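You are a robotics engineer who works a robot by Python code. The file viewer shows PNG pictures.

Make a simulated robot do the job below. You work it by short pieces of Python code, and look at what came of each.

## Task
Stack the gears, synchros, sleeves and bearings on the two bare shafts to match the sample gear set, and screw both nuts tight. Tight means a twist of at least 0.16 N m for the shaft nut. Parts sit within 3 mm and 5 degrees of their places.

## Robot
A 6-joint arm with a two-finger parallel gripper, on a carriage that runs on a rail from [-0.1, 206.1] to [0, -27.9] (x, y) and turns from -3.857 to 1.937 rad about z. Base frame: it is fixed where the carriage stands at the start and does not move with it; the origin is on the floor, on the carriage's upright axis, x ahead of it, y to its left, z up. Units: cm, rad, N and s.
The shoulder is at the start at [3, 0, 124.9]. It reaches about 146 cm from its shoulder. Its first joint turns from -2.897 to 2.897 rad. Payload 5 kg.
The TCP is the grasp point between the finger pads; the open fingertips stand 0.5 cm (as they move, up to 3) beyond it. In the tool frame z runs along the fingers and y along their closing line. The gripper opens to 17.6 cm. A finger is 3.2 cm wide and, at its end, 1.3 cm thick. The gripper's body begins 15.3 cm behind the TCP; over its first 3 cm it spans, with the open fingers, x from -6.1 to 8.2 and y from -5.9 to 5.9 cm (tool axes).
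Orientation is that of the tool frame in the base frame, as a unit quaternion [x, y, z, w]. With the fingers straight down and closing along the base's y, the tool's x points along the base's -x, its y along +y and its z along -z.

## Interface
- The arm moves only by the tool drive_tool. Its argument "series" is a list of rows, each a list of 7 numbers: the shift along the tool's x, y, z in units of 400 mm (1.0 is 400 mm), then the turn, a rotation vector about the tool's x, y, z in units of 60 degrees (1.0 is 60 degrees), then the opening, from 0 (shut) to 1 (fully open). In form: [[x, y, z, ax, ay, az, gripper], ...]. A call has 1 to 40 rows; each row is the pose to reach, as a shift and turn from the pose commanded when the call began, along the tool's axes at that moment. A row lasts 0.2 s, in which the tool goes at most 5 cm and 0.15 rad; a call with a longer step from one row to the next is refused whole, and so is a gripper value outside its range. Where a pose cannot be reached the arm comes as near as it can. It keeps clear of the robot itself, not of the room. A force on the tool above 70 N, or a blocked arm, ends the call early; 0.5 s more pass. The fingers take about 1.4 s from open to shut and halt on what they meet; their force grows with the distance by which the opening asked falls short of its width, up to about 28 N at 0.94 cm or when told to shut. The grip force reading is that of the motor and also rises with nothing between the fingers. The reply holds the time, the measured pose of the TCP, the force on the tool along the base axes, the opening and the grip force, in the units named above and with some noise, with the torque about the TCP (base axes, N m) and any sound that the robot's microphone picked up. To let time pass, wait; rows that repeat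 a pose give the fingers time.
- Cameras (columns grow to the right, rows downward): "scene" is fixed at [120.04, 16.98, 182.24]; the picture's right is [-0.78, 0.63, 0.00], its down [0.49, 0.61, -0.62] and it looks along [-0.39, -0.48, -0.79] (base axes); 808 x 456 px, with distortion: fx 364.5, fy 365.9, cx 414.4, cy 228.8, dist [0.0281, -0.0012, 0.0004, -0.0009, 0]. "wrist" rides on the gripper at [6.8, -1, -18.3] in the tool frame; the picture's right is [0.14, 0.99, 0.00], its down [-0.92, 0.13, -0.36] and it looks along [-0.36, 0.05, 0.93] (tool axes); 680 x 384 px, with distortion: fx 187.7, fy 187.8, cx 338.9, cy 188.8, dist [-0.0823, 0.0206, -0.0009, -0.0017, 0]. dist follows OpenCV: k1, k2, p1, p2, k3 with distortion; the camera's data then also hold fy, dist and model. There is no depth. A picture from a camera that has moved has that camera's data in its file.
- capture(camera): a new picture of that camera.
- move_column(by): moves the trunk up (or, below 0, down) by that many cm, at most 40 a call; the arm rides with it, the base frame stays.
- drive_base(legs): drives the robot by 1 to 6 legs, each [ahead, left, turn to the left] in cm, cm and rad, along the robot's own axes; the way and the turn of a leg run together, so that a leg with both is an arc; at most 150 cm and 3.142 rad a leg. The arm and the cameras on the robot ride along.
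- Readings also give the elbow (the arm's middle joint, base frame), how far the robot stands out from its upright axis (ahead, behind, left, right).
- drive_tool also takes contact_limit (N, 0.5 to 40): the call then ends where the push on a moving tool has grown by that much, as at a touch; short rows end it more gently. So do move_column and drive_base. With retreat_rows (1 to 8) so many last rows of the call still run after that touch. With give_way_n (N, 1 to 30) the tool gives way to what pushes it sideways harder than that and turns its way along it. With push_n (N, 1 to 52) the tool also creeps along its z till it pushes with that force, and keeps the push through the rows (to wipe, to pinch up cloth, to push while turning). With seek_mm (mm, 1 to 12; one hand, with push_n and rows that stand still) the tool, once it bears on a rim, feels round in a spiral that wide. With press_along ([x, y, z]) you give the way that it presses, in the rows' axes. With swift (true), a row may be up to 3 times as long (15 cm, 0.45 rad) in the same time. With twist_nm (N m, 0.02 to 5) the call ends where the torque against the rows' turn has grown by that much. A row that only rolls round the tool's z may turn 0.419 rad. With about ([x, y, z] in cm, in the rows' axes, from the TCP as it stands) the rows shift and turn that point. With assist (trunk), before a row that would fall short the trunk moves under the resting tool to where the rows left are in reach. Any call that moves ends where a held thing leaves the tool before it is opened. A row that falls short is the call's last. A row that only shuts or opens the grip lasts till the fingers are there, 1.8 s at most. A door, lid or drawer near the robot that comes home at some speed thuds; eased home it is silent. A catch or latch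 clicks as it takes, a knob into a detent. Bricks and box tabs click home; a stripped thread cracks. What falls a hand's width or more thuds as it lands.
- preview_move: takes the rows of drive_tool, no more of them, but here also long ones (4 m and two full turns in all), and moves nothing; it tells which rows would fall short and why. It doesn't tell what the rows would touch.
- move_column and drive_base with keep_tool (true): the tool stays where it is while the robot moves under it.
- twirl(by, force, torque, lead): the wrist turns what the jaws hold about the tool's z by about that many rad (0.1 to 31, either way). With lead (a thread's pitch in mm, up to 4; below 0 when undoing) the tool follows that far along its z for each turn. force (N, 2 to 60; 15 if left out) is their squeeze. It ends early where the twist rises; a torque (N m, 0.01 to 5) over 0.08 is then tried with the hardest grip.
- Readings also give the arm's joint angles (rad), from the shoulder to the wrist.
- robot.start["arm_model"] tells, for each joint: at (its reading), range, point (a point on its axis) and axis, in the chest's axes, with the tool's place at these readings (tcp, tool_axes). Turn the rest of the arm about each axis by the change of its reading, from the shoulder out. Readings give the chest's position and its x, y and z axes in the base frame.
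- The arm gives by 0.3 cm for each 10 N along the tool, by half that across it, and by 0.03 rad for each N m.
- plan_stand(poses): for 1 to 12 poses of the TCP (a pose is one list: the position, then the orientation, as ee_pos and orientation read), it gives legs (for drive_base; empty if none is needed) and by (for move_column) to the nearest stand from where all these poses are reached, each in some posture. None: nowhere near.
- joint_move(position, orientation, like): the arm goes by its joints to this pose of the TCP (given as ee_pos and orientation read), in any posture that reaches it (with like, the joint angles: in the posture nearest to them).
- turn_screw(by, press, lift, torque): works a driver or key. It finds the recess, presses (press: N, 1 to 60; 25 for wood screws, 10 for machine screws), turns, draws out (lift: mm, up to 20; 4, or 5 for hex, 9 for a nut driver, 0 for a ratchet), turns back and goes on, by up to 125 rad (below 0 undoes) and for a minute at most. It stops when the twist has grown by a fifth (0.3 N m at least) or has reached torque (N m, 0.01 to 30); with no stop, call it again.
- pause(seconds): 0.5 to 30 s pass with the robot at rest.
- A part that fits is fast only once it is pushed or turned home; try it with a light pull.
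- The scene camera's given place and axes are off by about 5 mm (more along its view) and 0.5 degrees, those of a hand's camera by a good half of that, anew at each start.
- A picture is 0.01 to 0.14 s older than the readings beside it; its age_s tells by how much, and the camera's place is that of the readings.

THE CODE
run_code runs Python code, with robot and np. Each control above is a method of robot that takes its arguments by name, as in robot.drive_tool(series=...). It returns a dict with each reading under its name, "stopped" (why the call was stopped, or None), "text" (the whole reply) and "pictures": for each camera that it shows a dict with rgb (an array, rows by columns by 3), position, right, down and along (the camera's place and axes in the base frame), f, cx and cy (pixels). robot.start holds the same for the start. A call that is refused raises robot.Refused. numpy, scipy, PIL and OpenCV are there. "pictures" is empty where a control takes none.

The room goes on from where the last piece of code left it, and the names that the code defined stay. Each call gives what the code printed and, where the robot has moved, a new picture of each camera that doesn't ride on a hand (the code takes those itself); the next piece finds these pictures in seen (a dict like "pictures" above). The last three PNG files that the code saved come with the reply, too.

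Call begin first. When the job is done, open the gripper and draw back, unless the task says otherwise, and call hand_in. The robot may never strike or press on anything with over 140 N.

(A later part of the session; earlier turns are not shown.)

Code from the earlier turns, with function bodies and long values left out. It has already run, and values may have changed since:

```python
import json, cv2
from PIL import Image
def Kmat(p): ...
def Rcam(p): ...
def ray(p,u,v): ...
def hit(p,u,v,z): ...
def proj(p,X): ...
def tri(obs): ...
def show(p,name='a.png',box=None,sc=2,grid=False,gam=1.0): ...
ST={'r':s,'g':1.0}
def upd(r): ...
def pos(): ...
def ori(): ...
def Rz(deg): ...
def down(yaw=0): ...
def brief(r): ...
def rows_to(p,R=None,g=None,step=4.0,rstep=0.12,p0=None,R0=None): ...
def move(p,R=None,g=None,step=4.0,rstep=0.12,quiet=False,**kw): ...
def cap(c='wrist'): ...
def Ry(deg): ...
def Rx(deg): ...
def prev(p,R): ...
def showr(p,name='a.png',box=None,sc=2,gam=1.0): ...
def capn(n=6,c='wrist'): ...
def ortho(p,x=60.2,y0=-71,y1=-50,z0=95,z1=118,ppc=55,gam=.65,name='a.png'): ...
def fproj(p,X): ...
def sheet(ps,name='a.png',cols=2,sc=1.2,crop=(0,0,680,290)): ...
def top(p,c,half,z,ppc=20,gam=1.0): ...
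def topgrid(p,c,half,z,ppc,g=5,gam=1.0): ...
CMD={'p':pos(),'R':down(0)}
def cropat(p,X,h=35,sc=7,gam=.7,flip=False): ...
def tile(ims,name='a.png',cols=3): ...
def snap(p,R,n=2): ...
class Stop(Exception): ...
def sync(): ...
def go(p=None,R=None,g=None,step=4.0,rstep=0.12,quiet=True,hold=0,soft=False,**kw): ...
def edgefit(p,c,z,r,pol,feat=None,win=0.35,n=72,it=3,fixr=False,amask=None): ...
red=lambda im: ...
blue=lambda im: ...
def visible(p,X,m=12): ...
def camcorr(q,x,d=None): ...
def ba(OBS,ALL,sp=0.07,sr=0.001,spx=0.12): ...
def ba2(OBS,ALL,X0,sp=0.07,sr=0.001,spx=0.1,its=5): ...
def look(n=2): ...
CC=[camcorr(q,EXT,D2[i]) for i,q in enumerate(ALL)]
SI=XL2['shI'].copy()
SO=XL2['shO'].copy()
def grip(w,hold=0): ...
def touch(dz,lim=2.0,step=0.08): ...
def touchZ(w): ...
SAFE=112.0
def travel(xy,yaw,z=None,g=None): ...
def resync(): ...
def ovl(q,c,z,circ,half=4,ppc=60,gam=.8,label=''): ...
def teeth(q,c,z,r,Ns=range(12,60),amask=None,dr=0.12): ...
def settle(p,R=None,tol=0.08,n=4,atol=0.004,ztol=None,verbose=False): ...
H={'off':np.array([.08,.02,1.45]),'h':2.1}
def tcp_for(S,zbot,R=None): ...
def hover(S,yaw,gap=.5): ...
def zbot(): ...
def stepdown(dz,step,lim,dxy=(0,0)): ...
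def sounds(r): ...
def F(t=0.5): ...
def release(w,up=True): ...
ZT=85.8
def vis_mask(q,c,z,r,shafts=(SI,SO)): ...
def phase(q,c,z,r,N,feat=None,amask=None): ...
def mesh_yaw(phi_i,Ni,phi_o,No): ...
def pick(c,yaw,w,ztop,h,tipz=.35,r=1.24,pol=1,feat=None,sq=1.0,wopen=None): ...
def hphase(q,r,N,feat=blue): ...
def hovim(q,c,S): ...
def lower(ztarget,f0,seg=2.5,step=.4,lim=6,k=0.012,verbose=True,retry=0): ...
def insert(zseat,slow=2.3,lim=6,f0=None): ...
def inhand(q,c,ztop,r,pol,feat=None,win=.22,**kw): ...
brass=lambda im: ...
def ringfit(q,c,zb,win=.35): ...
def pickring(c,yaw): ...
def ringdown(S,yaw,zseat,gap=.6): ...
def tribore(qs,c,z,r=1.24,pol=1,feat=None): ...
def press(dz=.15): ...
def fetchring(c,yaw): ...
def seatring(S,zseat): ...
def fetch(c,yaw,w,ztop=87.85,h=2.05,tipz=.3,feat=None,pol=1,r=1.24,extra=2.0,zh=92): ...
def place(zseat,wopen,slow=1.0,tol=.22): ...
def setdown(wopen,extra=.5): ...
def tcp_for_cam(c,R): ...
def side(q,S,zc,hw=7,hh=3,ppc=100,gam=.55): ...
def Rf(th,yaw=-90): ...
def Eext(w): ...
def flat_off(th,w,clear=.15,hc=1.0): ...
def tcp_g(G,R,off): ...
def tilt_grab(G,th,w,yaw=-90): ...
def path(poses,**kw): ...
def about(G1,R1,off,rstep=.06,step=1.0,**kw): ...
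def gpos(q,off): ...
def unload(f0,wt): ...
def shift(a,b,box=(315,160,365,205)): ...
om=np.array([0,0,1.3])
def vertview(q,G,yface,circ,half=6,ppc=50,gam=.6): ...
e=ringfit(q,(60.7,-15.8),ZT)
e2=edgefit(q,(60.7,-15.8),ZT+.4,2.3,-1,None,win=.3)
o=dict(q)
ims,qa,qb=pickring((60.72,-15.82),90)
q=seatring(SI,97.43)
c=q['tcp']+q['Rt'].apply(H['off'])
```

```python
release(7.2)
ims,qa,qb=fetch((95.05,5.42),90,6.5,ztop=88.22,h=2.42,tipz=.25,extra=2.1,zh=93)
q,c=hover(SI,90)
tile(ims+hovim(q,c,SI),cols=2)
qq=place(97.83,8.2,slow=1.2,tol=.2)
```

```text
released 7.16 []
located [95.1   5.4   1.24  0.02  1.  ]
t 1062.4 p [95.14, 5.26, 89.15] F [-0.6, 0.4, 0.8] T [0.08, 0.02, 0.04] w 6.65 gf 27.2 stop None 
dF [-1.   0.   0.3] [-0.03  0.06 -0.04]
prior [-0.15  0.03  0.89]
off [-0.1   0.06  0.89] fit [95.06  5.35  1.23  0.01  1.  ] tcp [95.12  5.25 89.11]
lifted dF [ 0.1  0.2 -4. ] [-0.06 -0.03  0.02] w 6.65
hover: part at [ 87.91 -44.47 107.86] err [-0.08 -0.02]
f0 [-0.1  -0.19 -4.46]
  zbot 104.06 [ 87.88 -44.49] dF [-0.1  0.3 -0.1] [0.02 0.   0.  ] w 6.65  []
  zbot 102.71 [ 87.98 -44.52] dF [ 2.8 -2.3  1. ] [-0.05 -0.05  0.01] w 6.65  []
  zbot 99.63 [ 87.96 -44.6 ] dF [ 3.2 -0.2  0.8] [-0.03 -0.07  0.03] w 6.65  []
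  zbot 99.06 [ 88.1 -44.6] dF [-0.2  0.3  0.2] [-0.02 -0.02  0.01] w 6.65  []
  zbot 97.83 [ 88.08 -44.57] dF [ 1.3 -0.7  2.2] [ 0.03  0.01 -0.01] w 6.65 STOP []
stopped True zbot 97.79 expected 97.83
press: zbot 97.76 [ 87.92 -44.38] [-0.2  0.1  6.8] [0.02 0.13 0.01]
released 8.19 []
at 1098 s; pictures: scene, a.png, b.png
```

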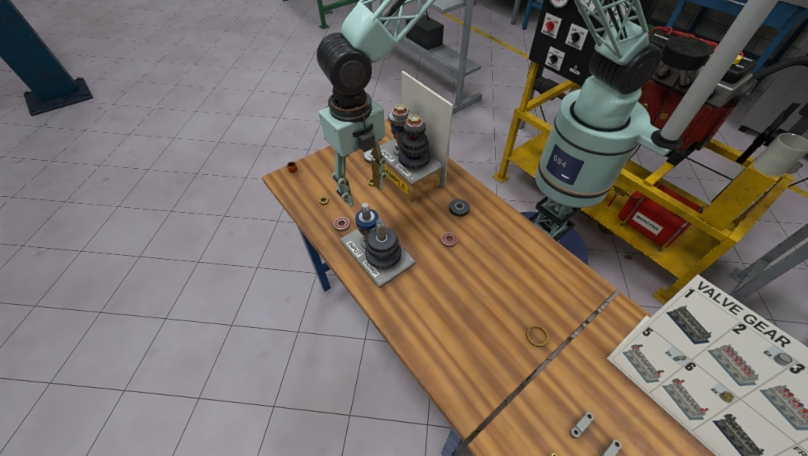

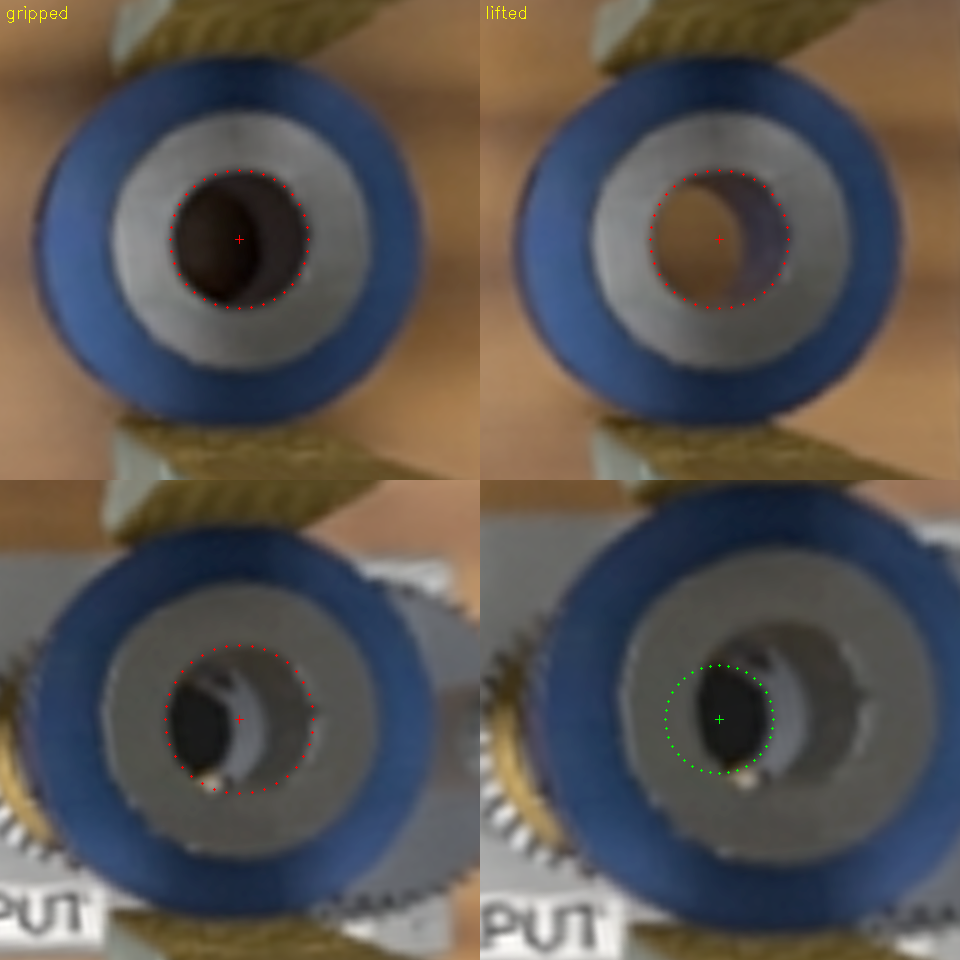

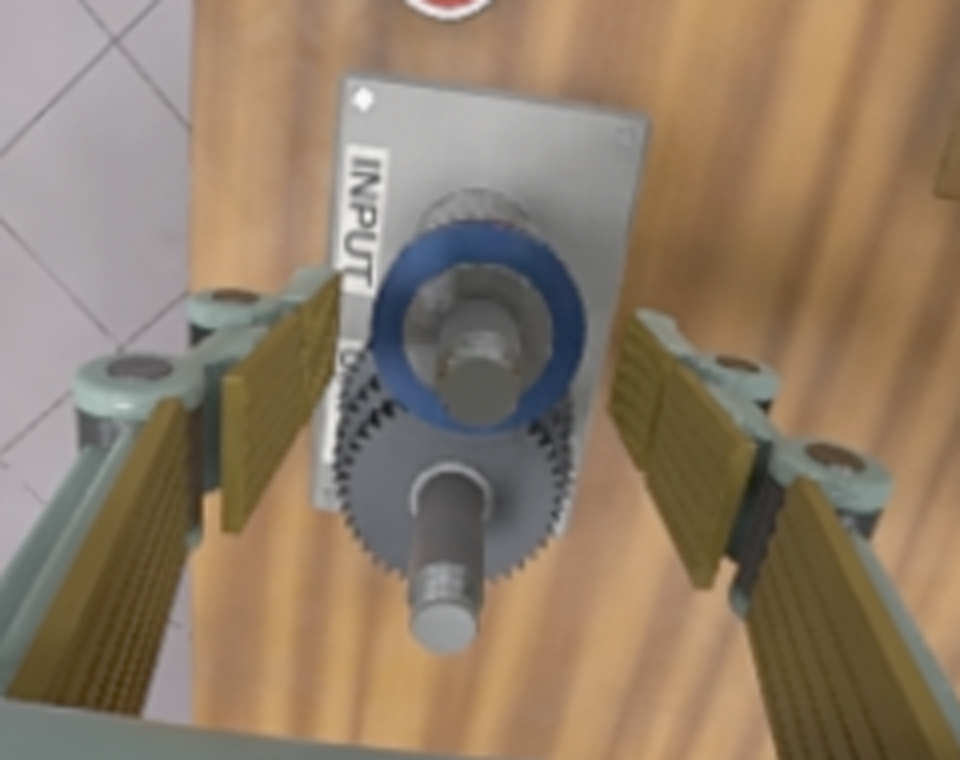

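```python
def fetchring(c,yaw):
    travel(c,yaw,93,g=8/17.6)
    q=settle([*c,91.5],down(yaw),n=1,atol=.006)
    e=ringfit(q,c,ZT,win=.45);e=ringfit(q,e,ZT);print('ring',e.round(2))
    assert e[4]>.6 and abs(e[2]-2.27)<.13 and np.linalg.norm(e[:2]-c)<.3
    return pickring(e[:2],yaw)
ims,qa,qb=fetchring((69.93,8.2),90)
q,c=ringdown(SI,90,99.82,gap=.75)
ims+=[ovl(q,c,c[2],[(*c[:2],2.33,(255,0,0))],gam=.6)]
q=seatring(SI,99.82);c=q['tcp']+q['Rt'].apply(H['off'])
tile(ims+[ovl(q,c,c[2],[(*c[:2],2.33,(255,0,0))],gam=.6)],cols=2)
```

```text
ring [69.97  8.3   2.2   0.04  0.92]
touch True [69.87  8.3  88.88] exp 88.89468595180328
t 1115.7 p [70.02, 8.28, 89.11] F [0.9, -0.5, -0.9] T [0.02, -0.03, -0.02] w 5.77 gf 27.4 stop None 
dF [-0.9 -0.4 -0. ] [ 0.   -0.01  0.  ]
off [0.1  0.05 2.47] fit [69.95  8.2   2.19  0.05  0.89] tcp [70.    8.31 89.07]
lifted dF [ 0.2 -0.3 -0.6] [ 0.01 -0.04  0.02] w 5.77
off lifted [0.11 0.1  2.87] [69.94  8.19  2.19  0.05  0.81]
hover: part at [ 88.07 -44.47 106.8 ] err [ 0.08 -0.02]
ring at [ 87.99 -44.51 101.4 ] err [ 0.   -0.06]
touch zbot 100.09 err [-0.08  0.01] [-0.   0.8  0.7] [ 0.01  0.   -0.01]
press zbot 100.09 err [-0.08  0.01] [-0.   0.6  0.4] [-0.02 -0.01  0.01]
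(0, 0) zbot 100.12 err [-0.02 -0.04] [-1.1 -0.2  2.7] [-0.07  0.05  0.01]
(-0.22, 0) zbot 100.13 err [-0.14 -0.03] [0.6 0.  0.5] [ 0.07 -0.02  0.  ]
(0.22, 0) zbot 99.96 err [0.06 0.07] [-3.8  1.2  0.4] [ 0.06  0.11 -0.01]
(0, 0) zbot 99.95 err [0.11 0.04] [-1.1  0.   0.6] [-0.07 -0.01  0.02]
(0, 0.22) zbot 99.89 err [0.05 0.17] [-1.4 -1.8  0.6] [-0.07  0.04 -0.04]
(0, -0.22) zbot 99.83 err [-0.05 -0.05] [-0.6  4.2  2.4] [0.12 0.1  0.02]
(0, 0) zbot 99.75 err [-0.05 -0.06] [-3.2  1.6  3. ] [0.04 0.1  0.  ]
mean z 99.87912825142462 expected 99.82
at 1156 s; pictures: scene, a.png
```

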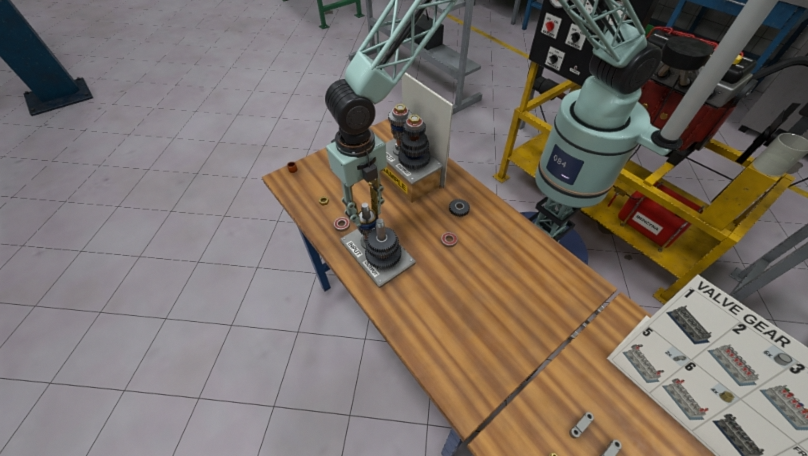

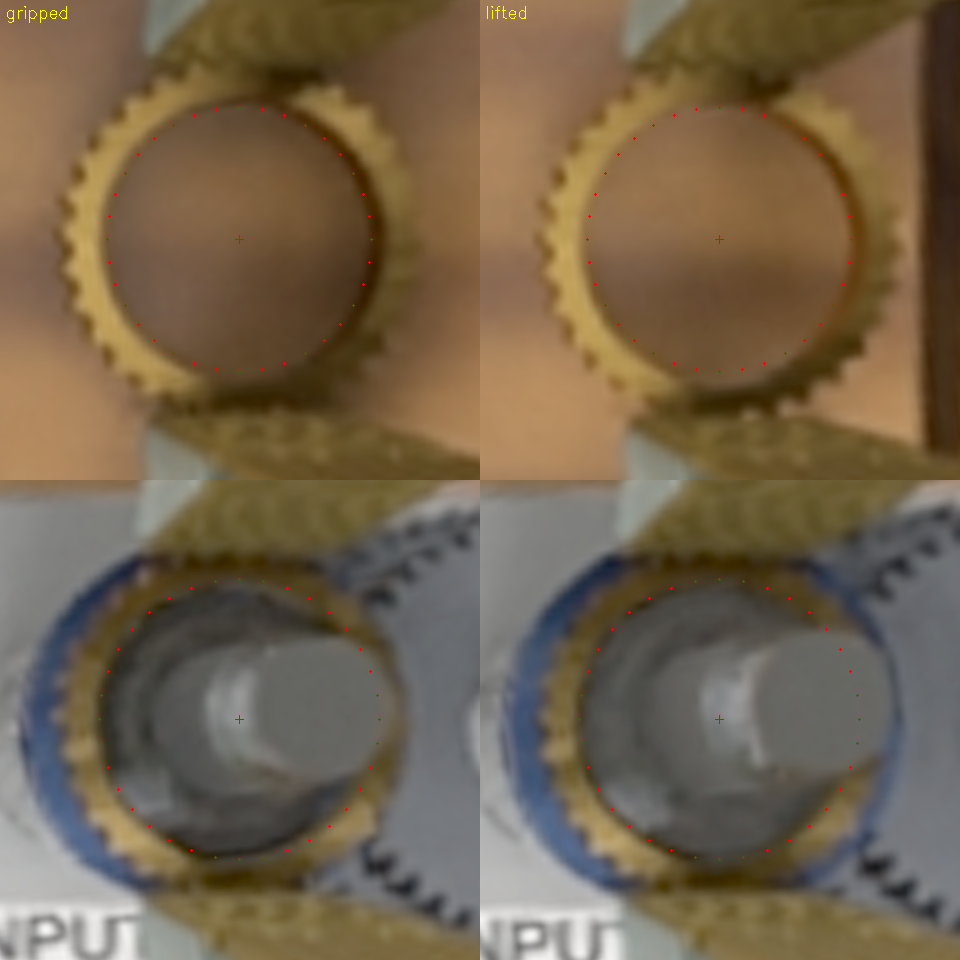

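```python
go(CMD['p']+[.04,0,.03]);qq=release(7.2)
im0=ovl(qq,SI,100.6,[(*SI[:2],2.33,(0,255,0))],gam=.6)
print(edgefit(CC[6],(91,-91.4),88.62,1.24,1,None,win=.5).round(2))
go([86,-75,SAFE],down(90),g=5.2/17.6)
print(robot.preview_move(series=rows_to([91,-91.4,100],down(90),None,3,.08,CMD['p'],CMD['R'])+rows_to([91,-91.4,89.5],down(90),None,30,.08,CMD['p'],CMD['R']))['text'])
go([86,-84,100],down(90))
q=look(3);e=edgefit(q,(91,-91.4),88.62,1.24,1,None,win=.4);print(e)
tile([im0,ovl(q,e,88.62,[(*e[:3],(255,0,0))])],cols=2)
```

```text
released 7.19 []
[ 91.04 -91.3    1.23   0.02   1.  ]
every row is in reach
[ 91.08103471 -91.33486717   1.25514721   0.01337487   1.        ]
at 1164 s; pictures: scene, a.png
```

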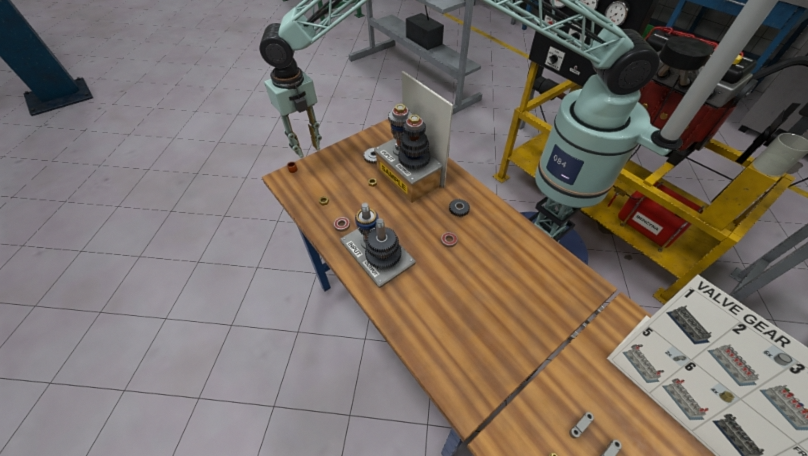

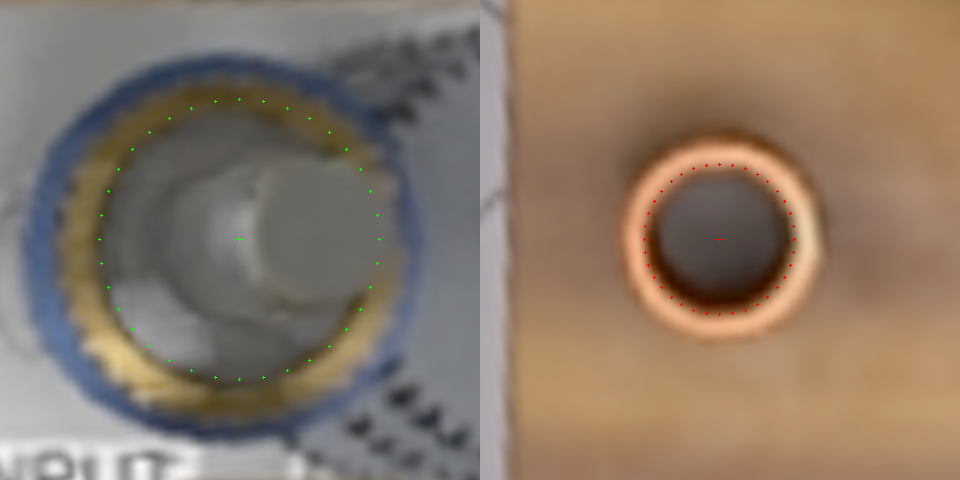

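```python
go([91.07,-91.32,94],down(90),step=2)
ims,qa,qb=pick((91.07,-91.32),90,3.25,88.62,2.82,tipz=.7,r=1.23,wopen=5.2)
go([86,-80,105],down(90),step=2)
q,c=hover(SO,90)
tile(ims+hovim(q,c,SO),cols=2)
qq=place(97.6,5.0,slow=1.0,tol=.22)
```

```text
t 1175.8 p [91.06, -91.22, 89.67] F [0.1, -0.4, 0.3] T [0.01, 0.0, -0.03] w 3.28 gf 27.9 stop None 
dF [-0.1 -0.5 -0.3] [-0.01  0.    0.03]
fit poor [ 90.95226067 -91.19719025   1.23081397   0.01957073   0.43055556] -> prior
off [0.09 0.03 1.03] fit [ 91.   -91.32   1.23   0.     0.  ] tcp [ 91.03 -91.22  89.65]
lifted dF [ 0.2  0.1 -0.8] [0.   0.02 0.02] w 3.28
hover: part at [ 88.06 -37.24 108.38] err [0.07 0.04]
f0 [-0.07  0.25 -0.63]
  zbot 103.92 [ 88.06 -37.36] dF [ 0.4 -0.4 -0.6] [-0.05  0.03  0.  ] w 3.28  []
  zbot 102.42 [ 88.08 -37.1 ] dF [-1.8 -1.2  0.3] [-0.05  0.05  0.  ] w 3.28  []
  zbot 99.52 [ 88.16 -37.17] dF [-0.8 -0.5 -0.2] [ 0.02  0.02 -0.04] w 3.28  []
  zbot 98.48 [ 87.92 -37.26] dF [-0.  -0.2 -0.2] [ 0.01 -0.01 -0.01] w 3.28  []
  zbot 97.53 [ 88.13 -37.13] dF [ 0.4 -0.9  0.9] [ 0.03  0.02 -0.04] w 3.28 STOP []
stopped True zbot 97.53 expected 97.60
press: zbot 97.53 [ 88.07 -37.27] [-0.4 -0.6  3.2] [ 0.   -0.02  0.02]
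released 4.97 []
at 1212 s; pictures: scene, a.png, b.png
```

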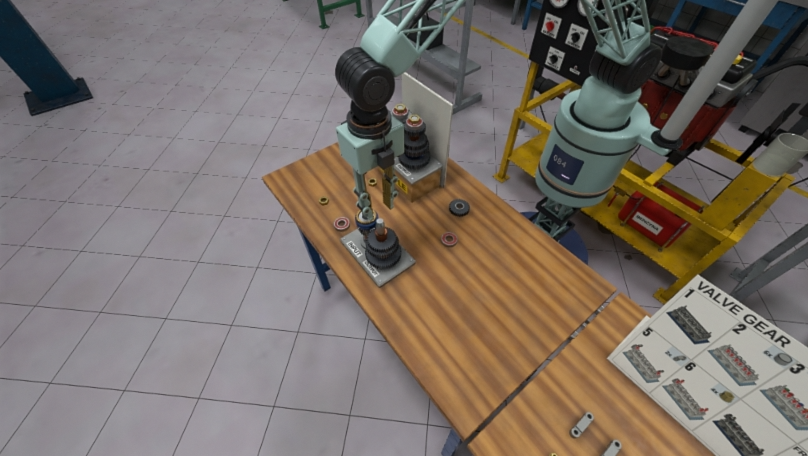

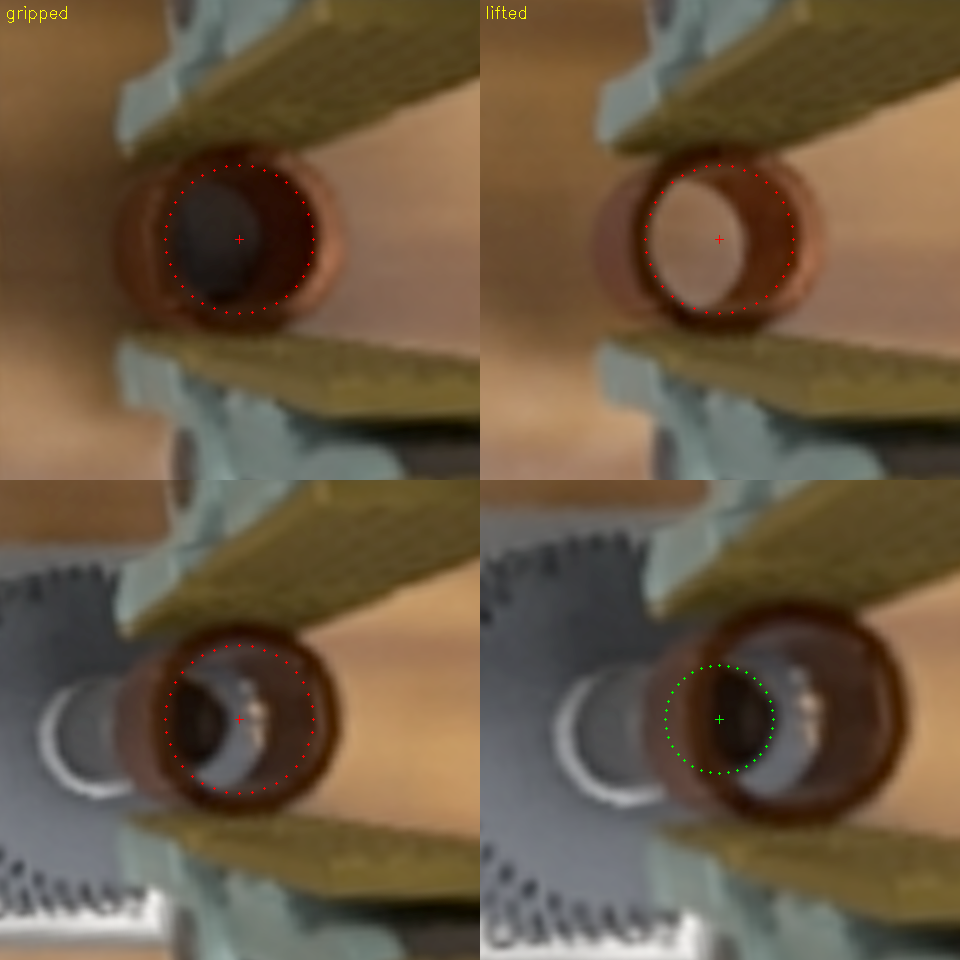

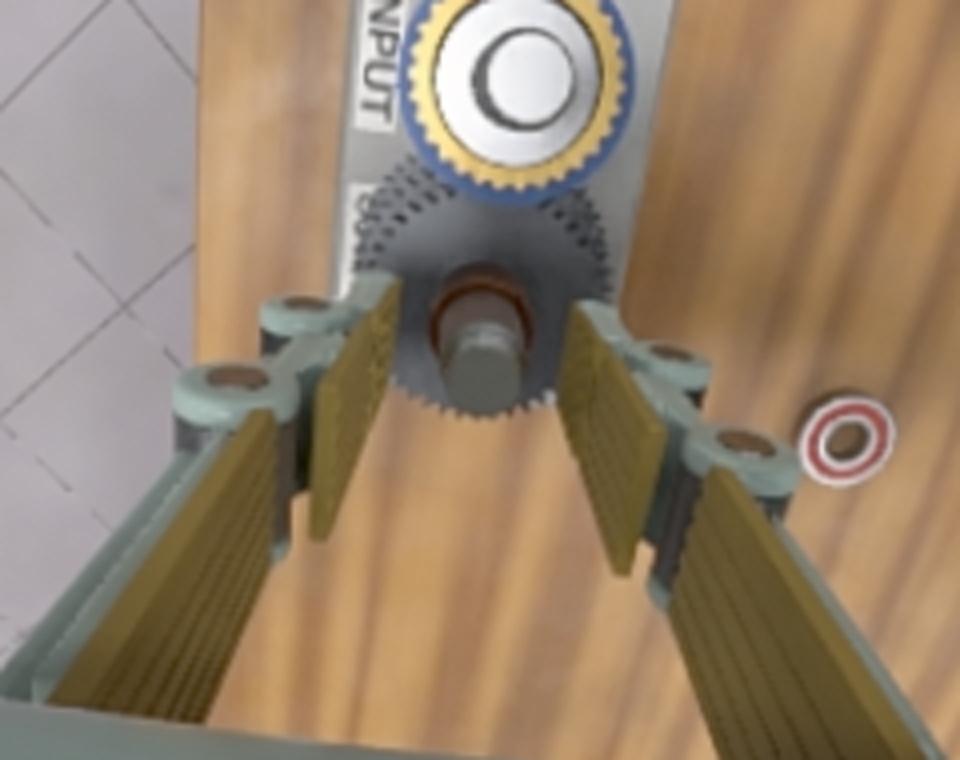

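```python
go([86,-62,SAFE],down(0),g=9/17.6);go([80,-84,SAFE],down(-90))
sync()
go([68,-85,106],down(-90),step=2)
q=look(3);e=edgefit(q,(63.35,-78.05),88.03,1.24,1);print(e, edgefit(q,(63.35,-78.05),88.03,1.24,1,blue))
im0=ovl(q,e,88.03,[(*e[:3],(255,0,0))],half=8,ppc=40)
G=np.array([e[0],e[1],86.8])
o=np.array([-.95,0,Eext(7.4)-.6])
print(robot.preview_move(series=rows_to(tcp_g(G,Rf(38),o)+[0,0,8],Rf(38),None,2,.07,CMD['p'],CMD['R']))['text'])
Image.fromarray(im0).save('a.png');show(q,'b.png',sc=2)
```

```text
[ 63.11749979 -78.0242902    1.22885738   0.01694889   1.        ] [ 63.1494337  -78.01718782   1.16173853   0.00908197   1.        ]
every row is in reach
at 1221 s; pictures: scene, a.png, b.png
```

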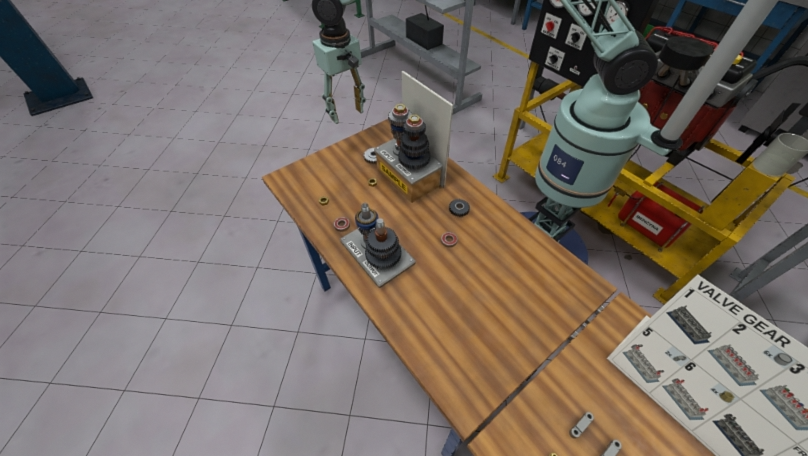

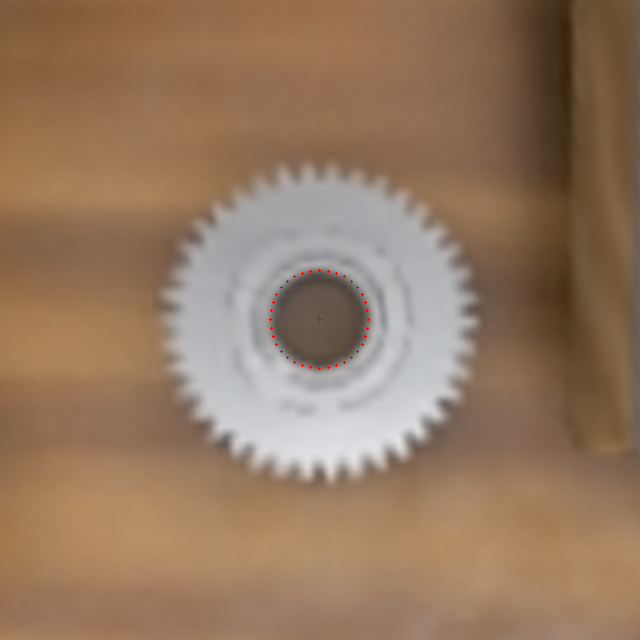

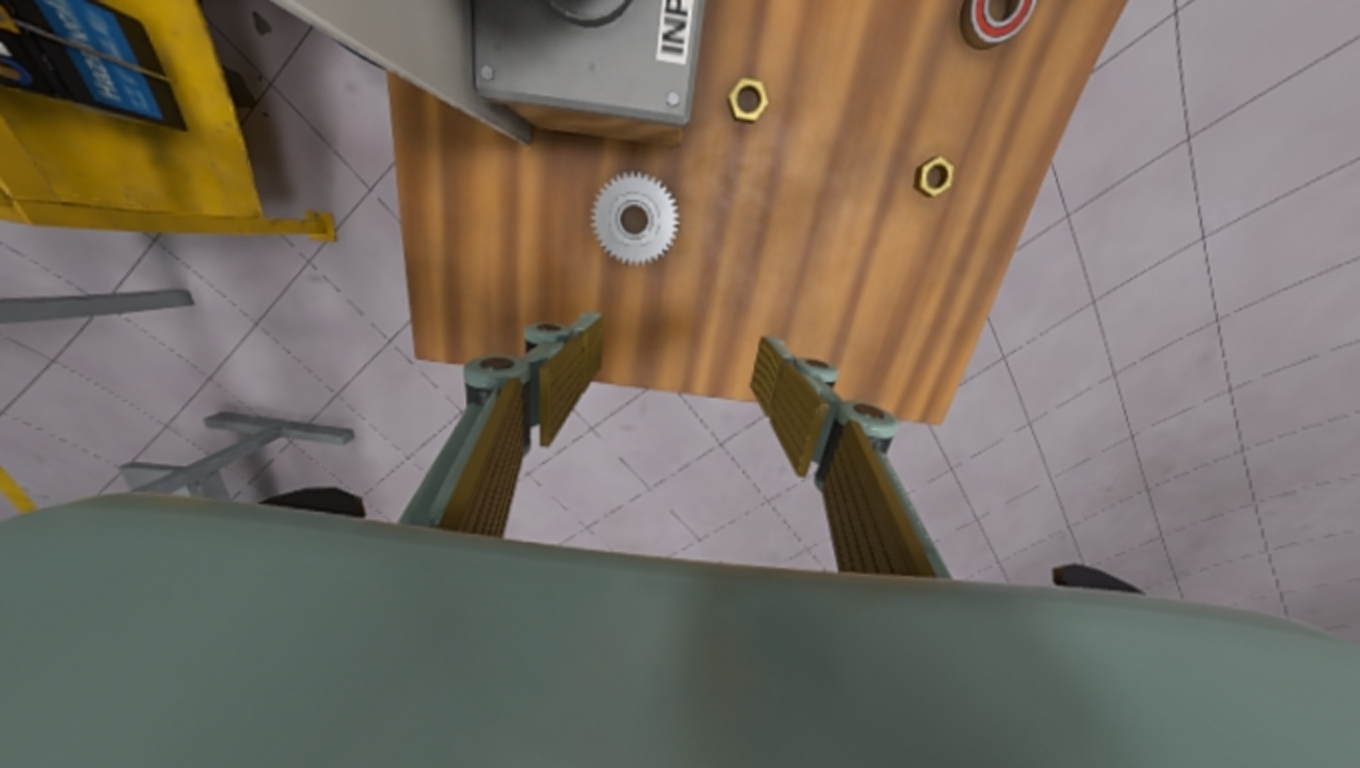

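```python
G=np.array([63.15,-78.05,86.8])
q,R=tilt_grab(G,38,7.6);print(q['Rt'].inv().apply(G-q['tcp']))
f0=F()[0];grip(8.0);r=grip(6.4,2);brief(r);print(F())
q=look(3);e=edgefit(q,G,88.03,1.24,1);print(e);Gc=np.r_[e[:2],86.8];og=q['Rt'].inv().apply(Gc-q['tcp']);print(og)
ims=[ovl(q,e,88.03,[(*e[:3],(255,0,0))],half=6,ppc=50)]
go(CMD['p']+[0,0,1.5],step=.3);f,t=F(1);print(f-f0,t,ST['r']['gripper_width'])
q=look(3);c=gpos(q,og)+[0,0,1.23]
ims.append(ovl(q,c,c[2],[(*c[:2],1.24,(255,0,0))],half=6,ppc=50));tile(ims,cols=2);qflat=q;WT=f0[2]-f[2]
```

```text
touch True rel z -0.21
[-0.83854669  0.07059755  2.52755691]
t 1241.4 p [63.21, -78.79, 89.34] F [-1.0, -1.6, 0.5] T [-0.06, -0.06, -0.01] w 7.39 gf 27.4 stop None 
(array([-0.25, -1.51, -0.3 ]), array([-0.03, -0.02, -0.04]))
[ 63.16757747 -78.01058747   1.26202562   0.00907916   1.        ]
[-0.85859903  0.03518506  2.55155315]
[-0.2  -0.11 -5.37] [-0.04 -0.02 -0.01] 7.39
at 1246 s; pictures: scene, a.png
```

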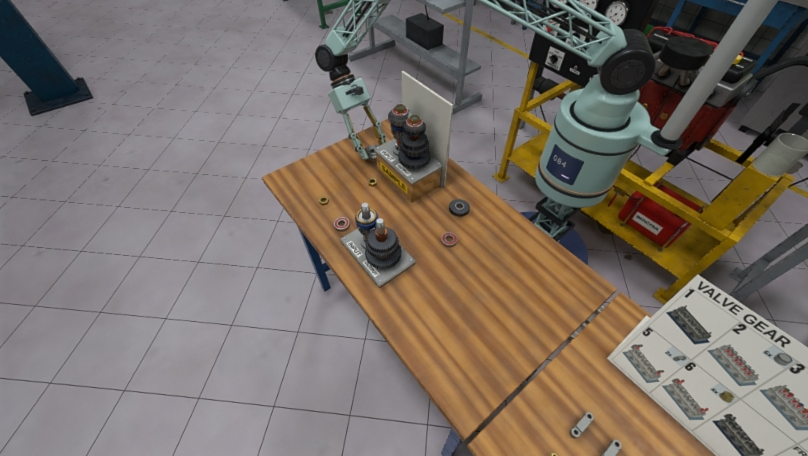

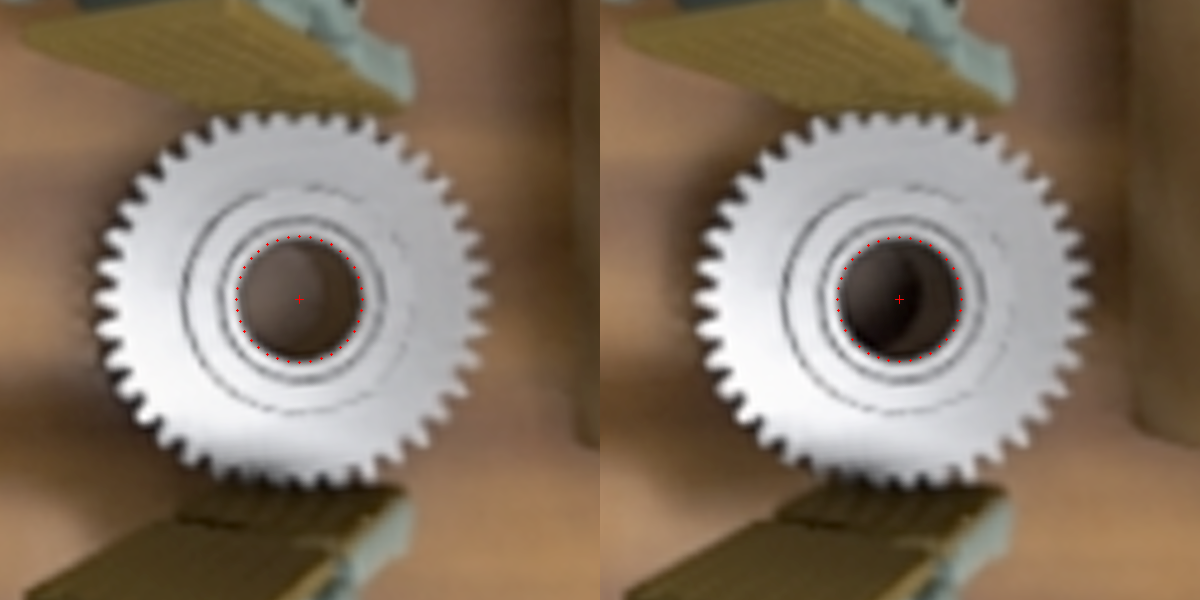

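```python
about([66,-82,92],Rf(38),og,step=1)
about([78,-80,112],Rf(38),og,step=2)
about([78,-7,112],Rf(38),og,step=2.5)
about([75,-7,92],Rf(38),og,step=2)
q=settle(tcp_g([75,-7,91.2],Rf(38),og),Rf(38),n=1,atol=.006,tol=.2)
print('shift in hand',shift(qflat,q))
about([75,-7,91.2],Rf(-52),og,rstep=.05)
q=settle(tcp_g([75,-7,90.4],Rf(-52),og),Rf(-52),n=4,atol=.004,tol=.15,verbose=True)
f0=F(1)[0];r=touch(1.5,3,.06);q2=look(2);print(r['stopped'] is not None,gpos(q2,og),F()[0]-f0)
tile([cv2.resize(x['rgb'][110:270,240:440],None,fx=3,fy=3,interpolation=cv2.INTER_CUBIC) for x in (qflat,q2)],cols=2)
```

```text
shift in hand [0.08 0.66]
  settle [ 0.01  0.09 -0.05] [-0.0023  0.0002  0.    ]
True [74.89080739 -7.13999451 89.65537031] [-0.29  0.31  0.92]
at 1276 s; pictures: scene, a.png
```

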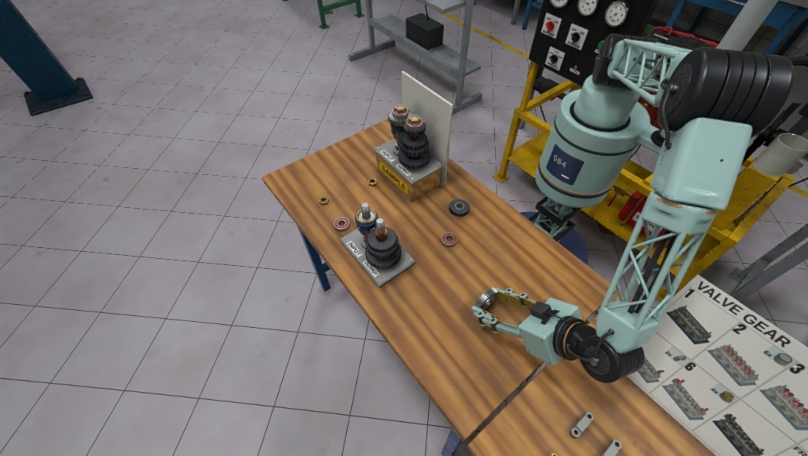

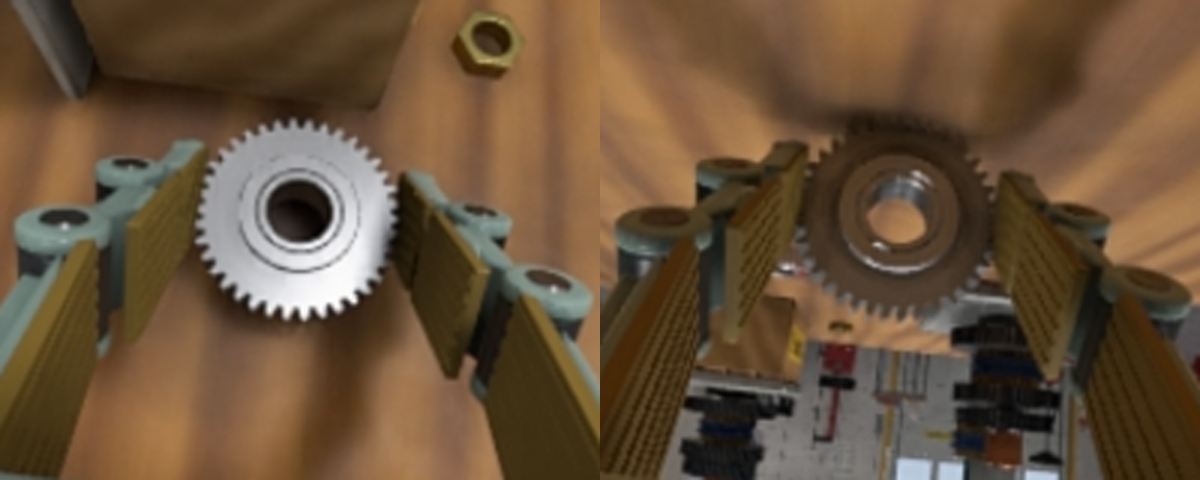

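```python
unload(f0,WT)
q2=look(2);Gs=gpos(q2,og);print(Gs)
grip(7.1);grip(7.7);r=grip(8.4,2);brief(r);F(2)
q3=look(2);F(3);q4=look(2);print(shift(q2,q3),shift(q3,q4),shift(q4,q4))
tile([cv2.resize(x['rgb'][110:270,240:440],None,fx=3,fy=3,interpolation=cv2.INTER_CUBIC) for x in (q2,q4)],cols=2)
```

```text
dF [-0.1  0.5  1. ] [0.09 0.02 0.  ]
 dF [ 1.3 -0.5  4.9] [ 0.05  0.01 -0.02]
[74.89297362 -7.15844142 89.61261343]
t 1280.5 p [74.94, -4.57, 90.54] F [-0.1, -0.7, -1.0] T [0.01, 0.01, 0.02] w 8.4 gf 0.1 stop None 
[1.84 0.39] [-0.01  0.62] [0.  0.5]
at 1287 s; pictures: scene, a.png
```

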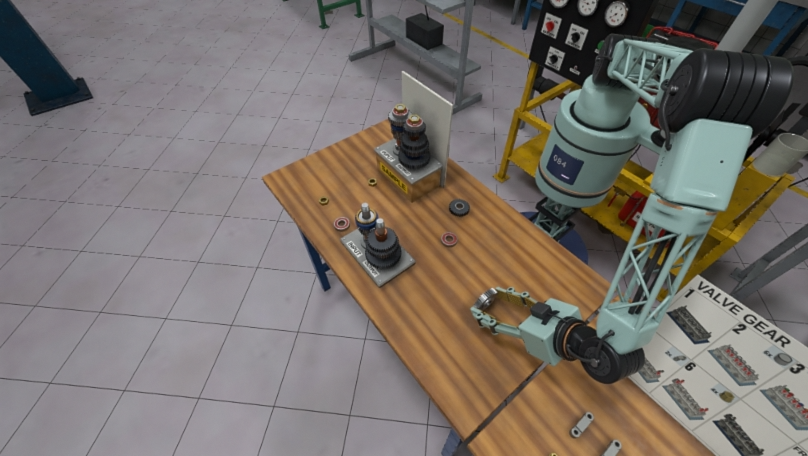

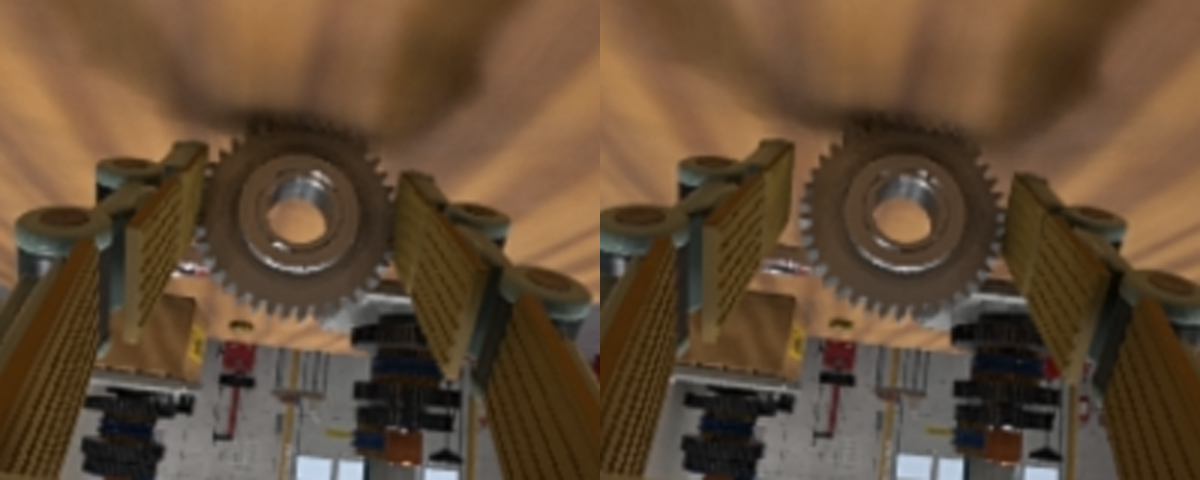

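```python
Gs=np.array([Gs[0]+shift(q2,q4)[0]*.115,Gs[1],Gs[2]]);print(Gs)
grip(9.2,1)
CMD['p']=q4['tcp'].copy()
go(tcp_g(Gs,Rf(-52),om),step=.2)
about(Gs,Rf(0),om,rstep=.035)
q=look(2);print(gpos(q,om)-Gs,F());im0=cv2.resize(q['rgb'][110:270,240:440],None,fx=3.5,fy=3.5,interpolation=cv2.INTER_CUBIC)
CMD['p']=CMD['p']+(gpos(q,om)-Gs)*.8
about(Gs,Rf(52),om,rstep=.035)
o2=np.array([.9,0.03,Eext(7.5)-.62])
q=settle(tcp_g(Gs,Rf(52),o2),Rf(52),n=3,tol=.08,atol=.005);print(gpos(q,o2)-Gs)
Image.fromarray(np.hstack([im0,vertview(q,Gs,Gs[1]-1.0,(1.22,1.55),half=5,ppc=56)])).save('a.png')
```

```text
[75.09882362 -7.15844142 89.61261343]
[-0.04855994 -0.0247767  -0.19083496] (array([0.23, 0.16, 0.05]), array([-0.03, -0.02, -0.02]))
[ 0.0638673  -0.01172312  0.04299024]
at 1303 s; pictures: scene, a.png
```

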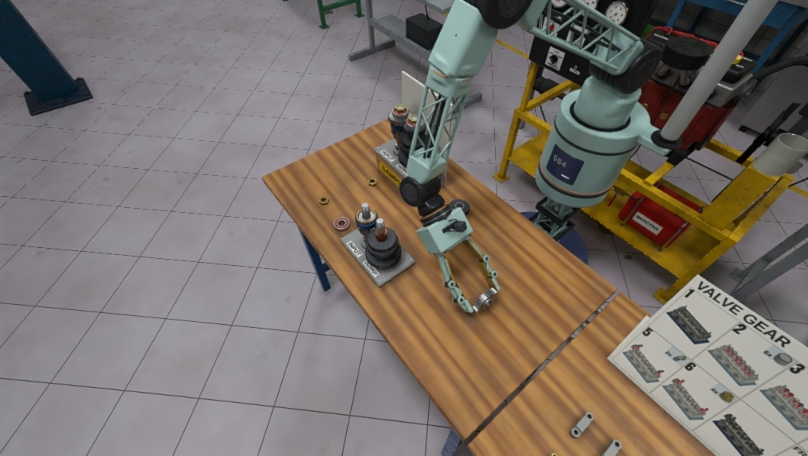

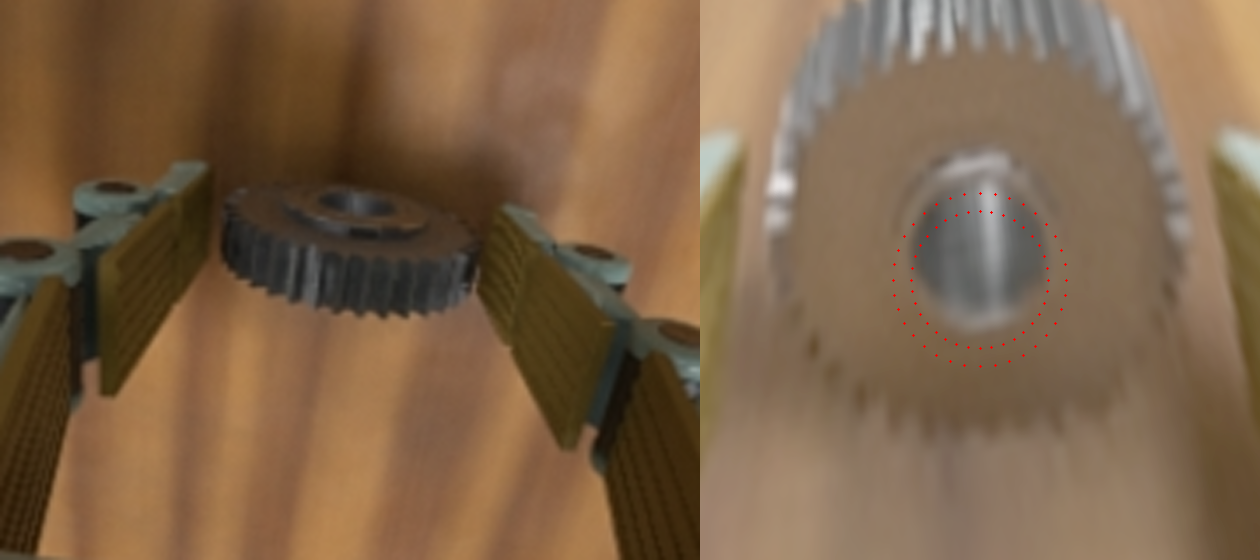

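```python
Gs[1]+=.35
q=settle(tcp_g(Gs,Rf(52),o2),Rf(52),n=2,tol=.1,atol=.006);im0=vertview(q,Gs,Gs[1]-1.0,(1.22,1.55),half=5,ppc=48)
f0=F()[0];grip(8.3);grip(7.85);r=grip(6.3,2);brief(r);print(F()[0]-f0)
q=look(2);og=q['Rt'].inv().apply(Gs-q['tcp']);print(og);qst=q
go(CMD['p']+[0,0,.8],step=.2);f,t=F(1);print(f-f0,t,ST['r']['gripper_width'])
assert f[2]-f0[2]<-4
about([75,-7,91.2],Rf(52),og,step=.4)
about([75,-7,91.2],Rf(-38),og,rstep=.05)
about([75,-9,88.2],Rf(-38),og,step=.5)
q=settle(tcp_g([75,-9,87.9],Rf(-38),og),Rf(-38),n=3,atol=.005,tol=.15)
c=gpos(q,og);e=edgefit(q,c,c[2]+1,1.24,1);print(c,e)
Image.fromarray(np.hstack([im0]+[cv2.resize(x['rgb'][110:270,240:440],None,fx=3,fy=3,interpolation=cv2.INTER_CUBIC) for x in (qst,q)])).save('a.png')
```

```text
t 1307.0 p [75.19, -9.36, 90.51] F [-0.6, -0.9, -0.5] T [0.02, 0.0, -0.02] w 7.35 gf 28.0 stop None 
[-0.23  0.28 -0.04]
[ 0.91578753 -0.0058892   2.53398413]
[-0.01  0.26 -5.55] [-0.14  0.01  0.01] 7.35
[75.0452304  -8.97845639 87.9881079 ] [75.09977351 -9.04990467  1.21050621  0.03484437  0.95833333]
at 1321 s; pictures: scene, a.png
```

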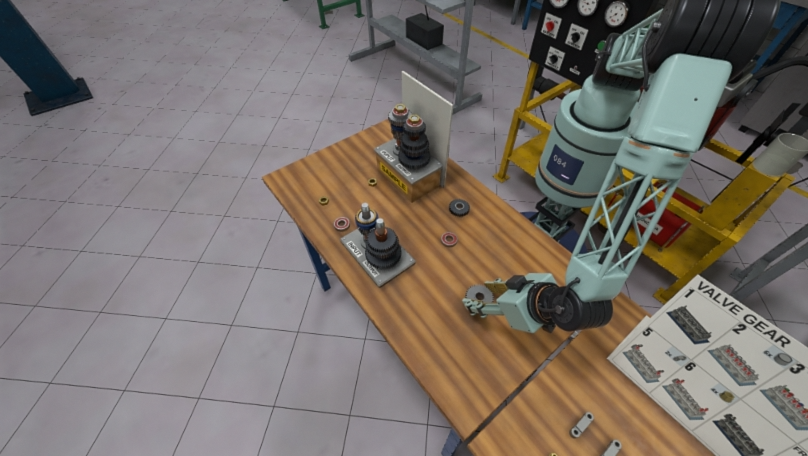

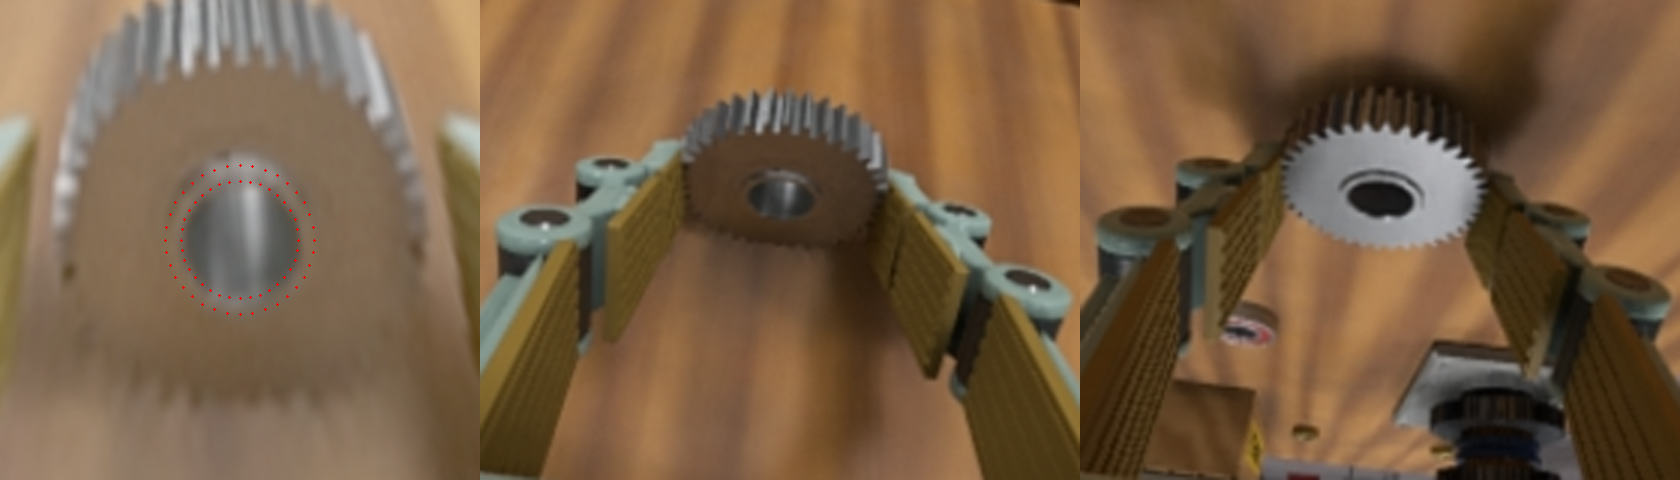

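```python
f0=F(1)[0];r=touch(1.6,3,.06);q=look(2);print(r['stopped'] is not None,gpos(q,og))
unload(f0,WT);q=look(2);Gn=gpos(q,og);print(Gn)
grip(7.1);grip(7.8);r=grip(9.4,1);brief(r);print(sounds(r))
go(CMD['p']+[0,0,5],step=.7,contact_limit=6)
go([Gn[0],Gn[1],98],down(-90),step=1.5,rstep=.07);go(None,down(0));go(None,down(90));sync()
q=settle([Gn[0],Gn[1],92.5],down(90),n=2,atol=.006)
e=edgefit(q,Gn,88.03,1.24,1);print(e);assert np.linalg.norm(e[:2]-Gn[:2])<.4
ims,qa,qb=pick(e[:2],90,7.5,88.03,2.23,tipz=.45)
print(hphase(qb,3.7,38),hphase(qb,3.7,38,None))
q,c=hover(SI,90)
tile(ims+hovim(q,c,SI),cols=2)
```

```text
True [74.93600008 -8.9762425  86.96526627]
 dF [ 0.5 -0.3  2.1] [ 0.02  0.01 -0.02]
 dF [ 0.5 -0.1  5.1] [0.05 0.14 0.05]
[74.95173414 -8.96787726 86.96103535]
t 1332.2 p [75.0, -8.27, 89.52] F [0.2, -0.4, 0.9] T [-0.01, 0.01, -0.02] w 9.36 gf 0.0 stop None 
[]
[75.00102011 -9.00389838  1.2331813   0.01873382  1.        ]
t 1353.0 p [75.1, -8.99, 89.3] F [-1.1, -1.4, 0.3] T [-0.13, -0.02, -0.01] w 7.4 gf 27.3 stop None 
dF [-1.1 -0.1  0.2] [-0.06  0.15 -0.03]
prior [0.   0.03 1.23]
off [-0.    0.05  1.23] fit [74.99 -9.    1.22  0.02  1.  ] tcp [75.04 -9.   89.26]
lifted dF [ 0.2 -0.  -5. ] [0.01 0.   0.04] w 7.4
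[(38, np.float64(2.78), np.float64(-0.82)), (36, np.float64(0.93), np.float64(4.09)), (40, np.float64(0.6), np.float64(3.74))] [(38, np.float64(8.22), np.float64(-0.52)), (37, np.float64(7.32), np.float64(2.13)), (36, np.float64(3.86), np.float64(2.78))]
hover: part at [ 88.01 -44.44 107.74] err [0.02 0.01]
at 1367 s; pictures: scene, a.png
```

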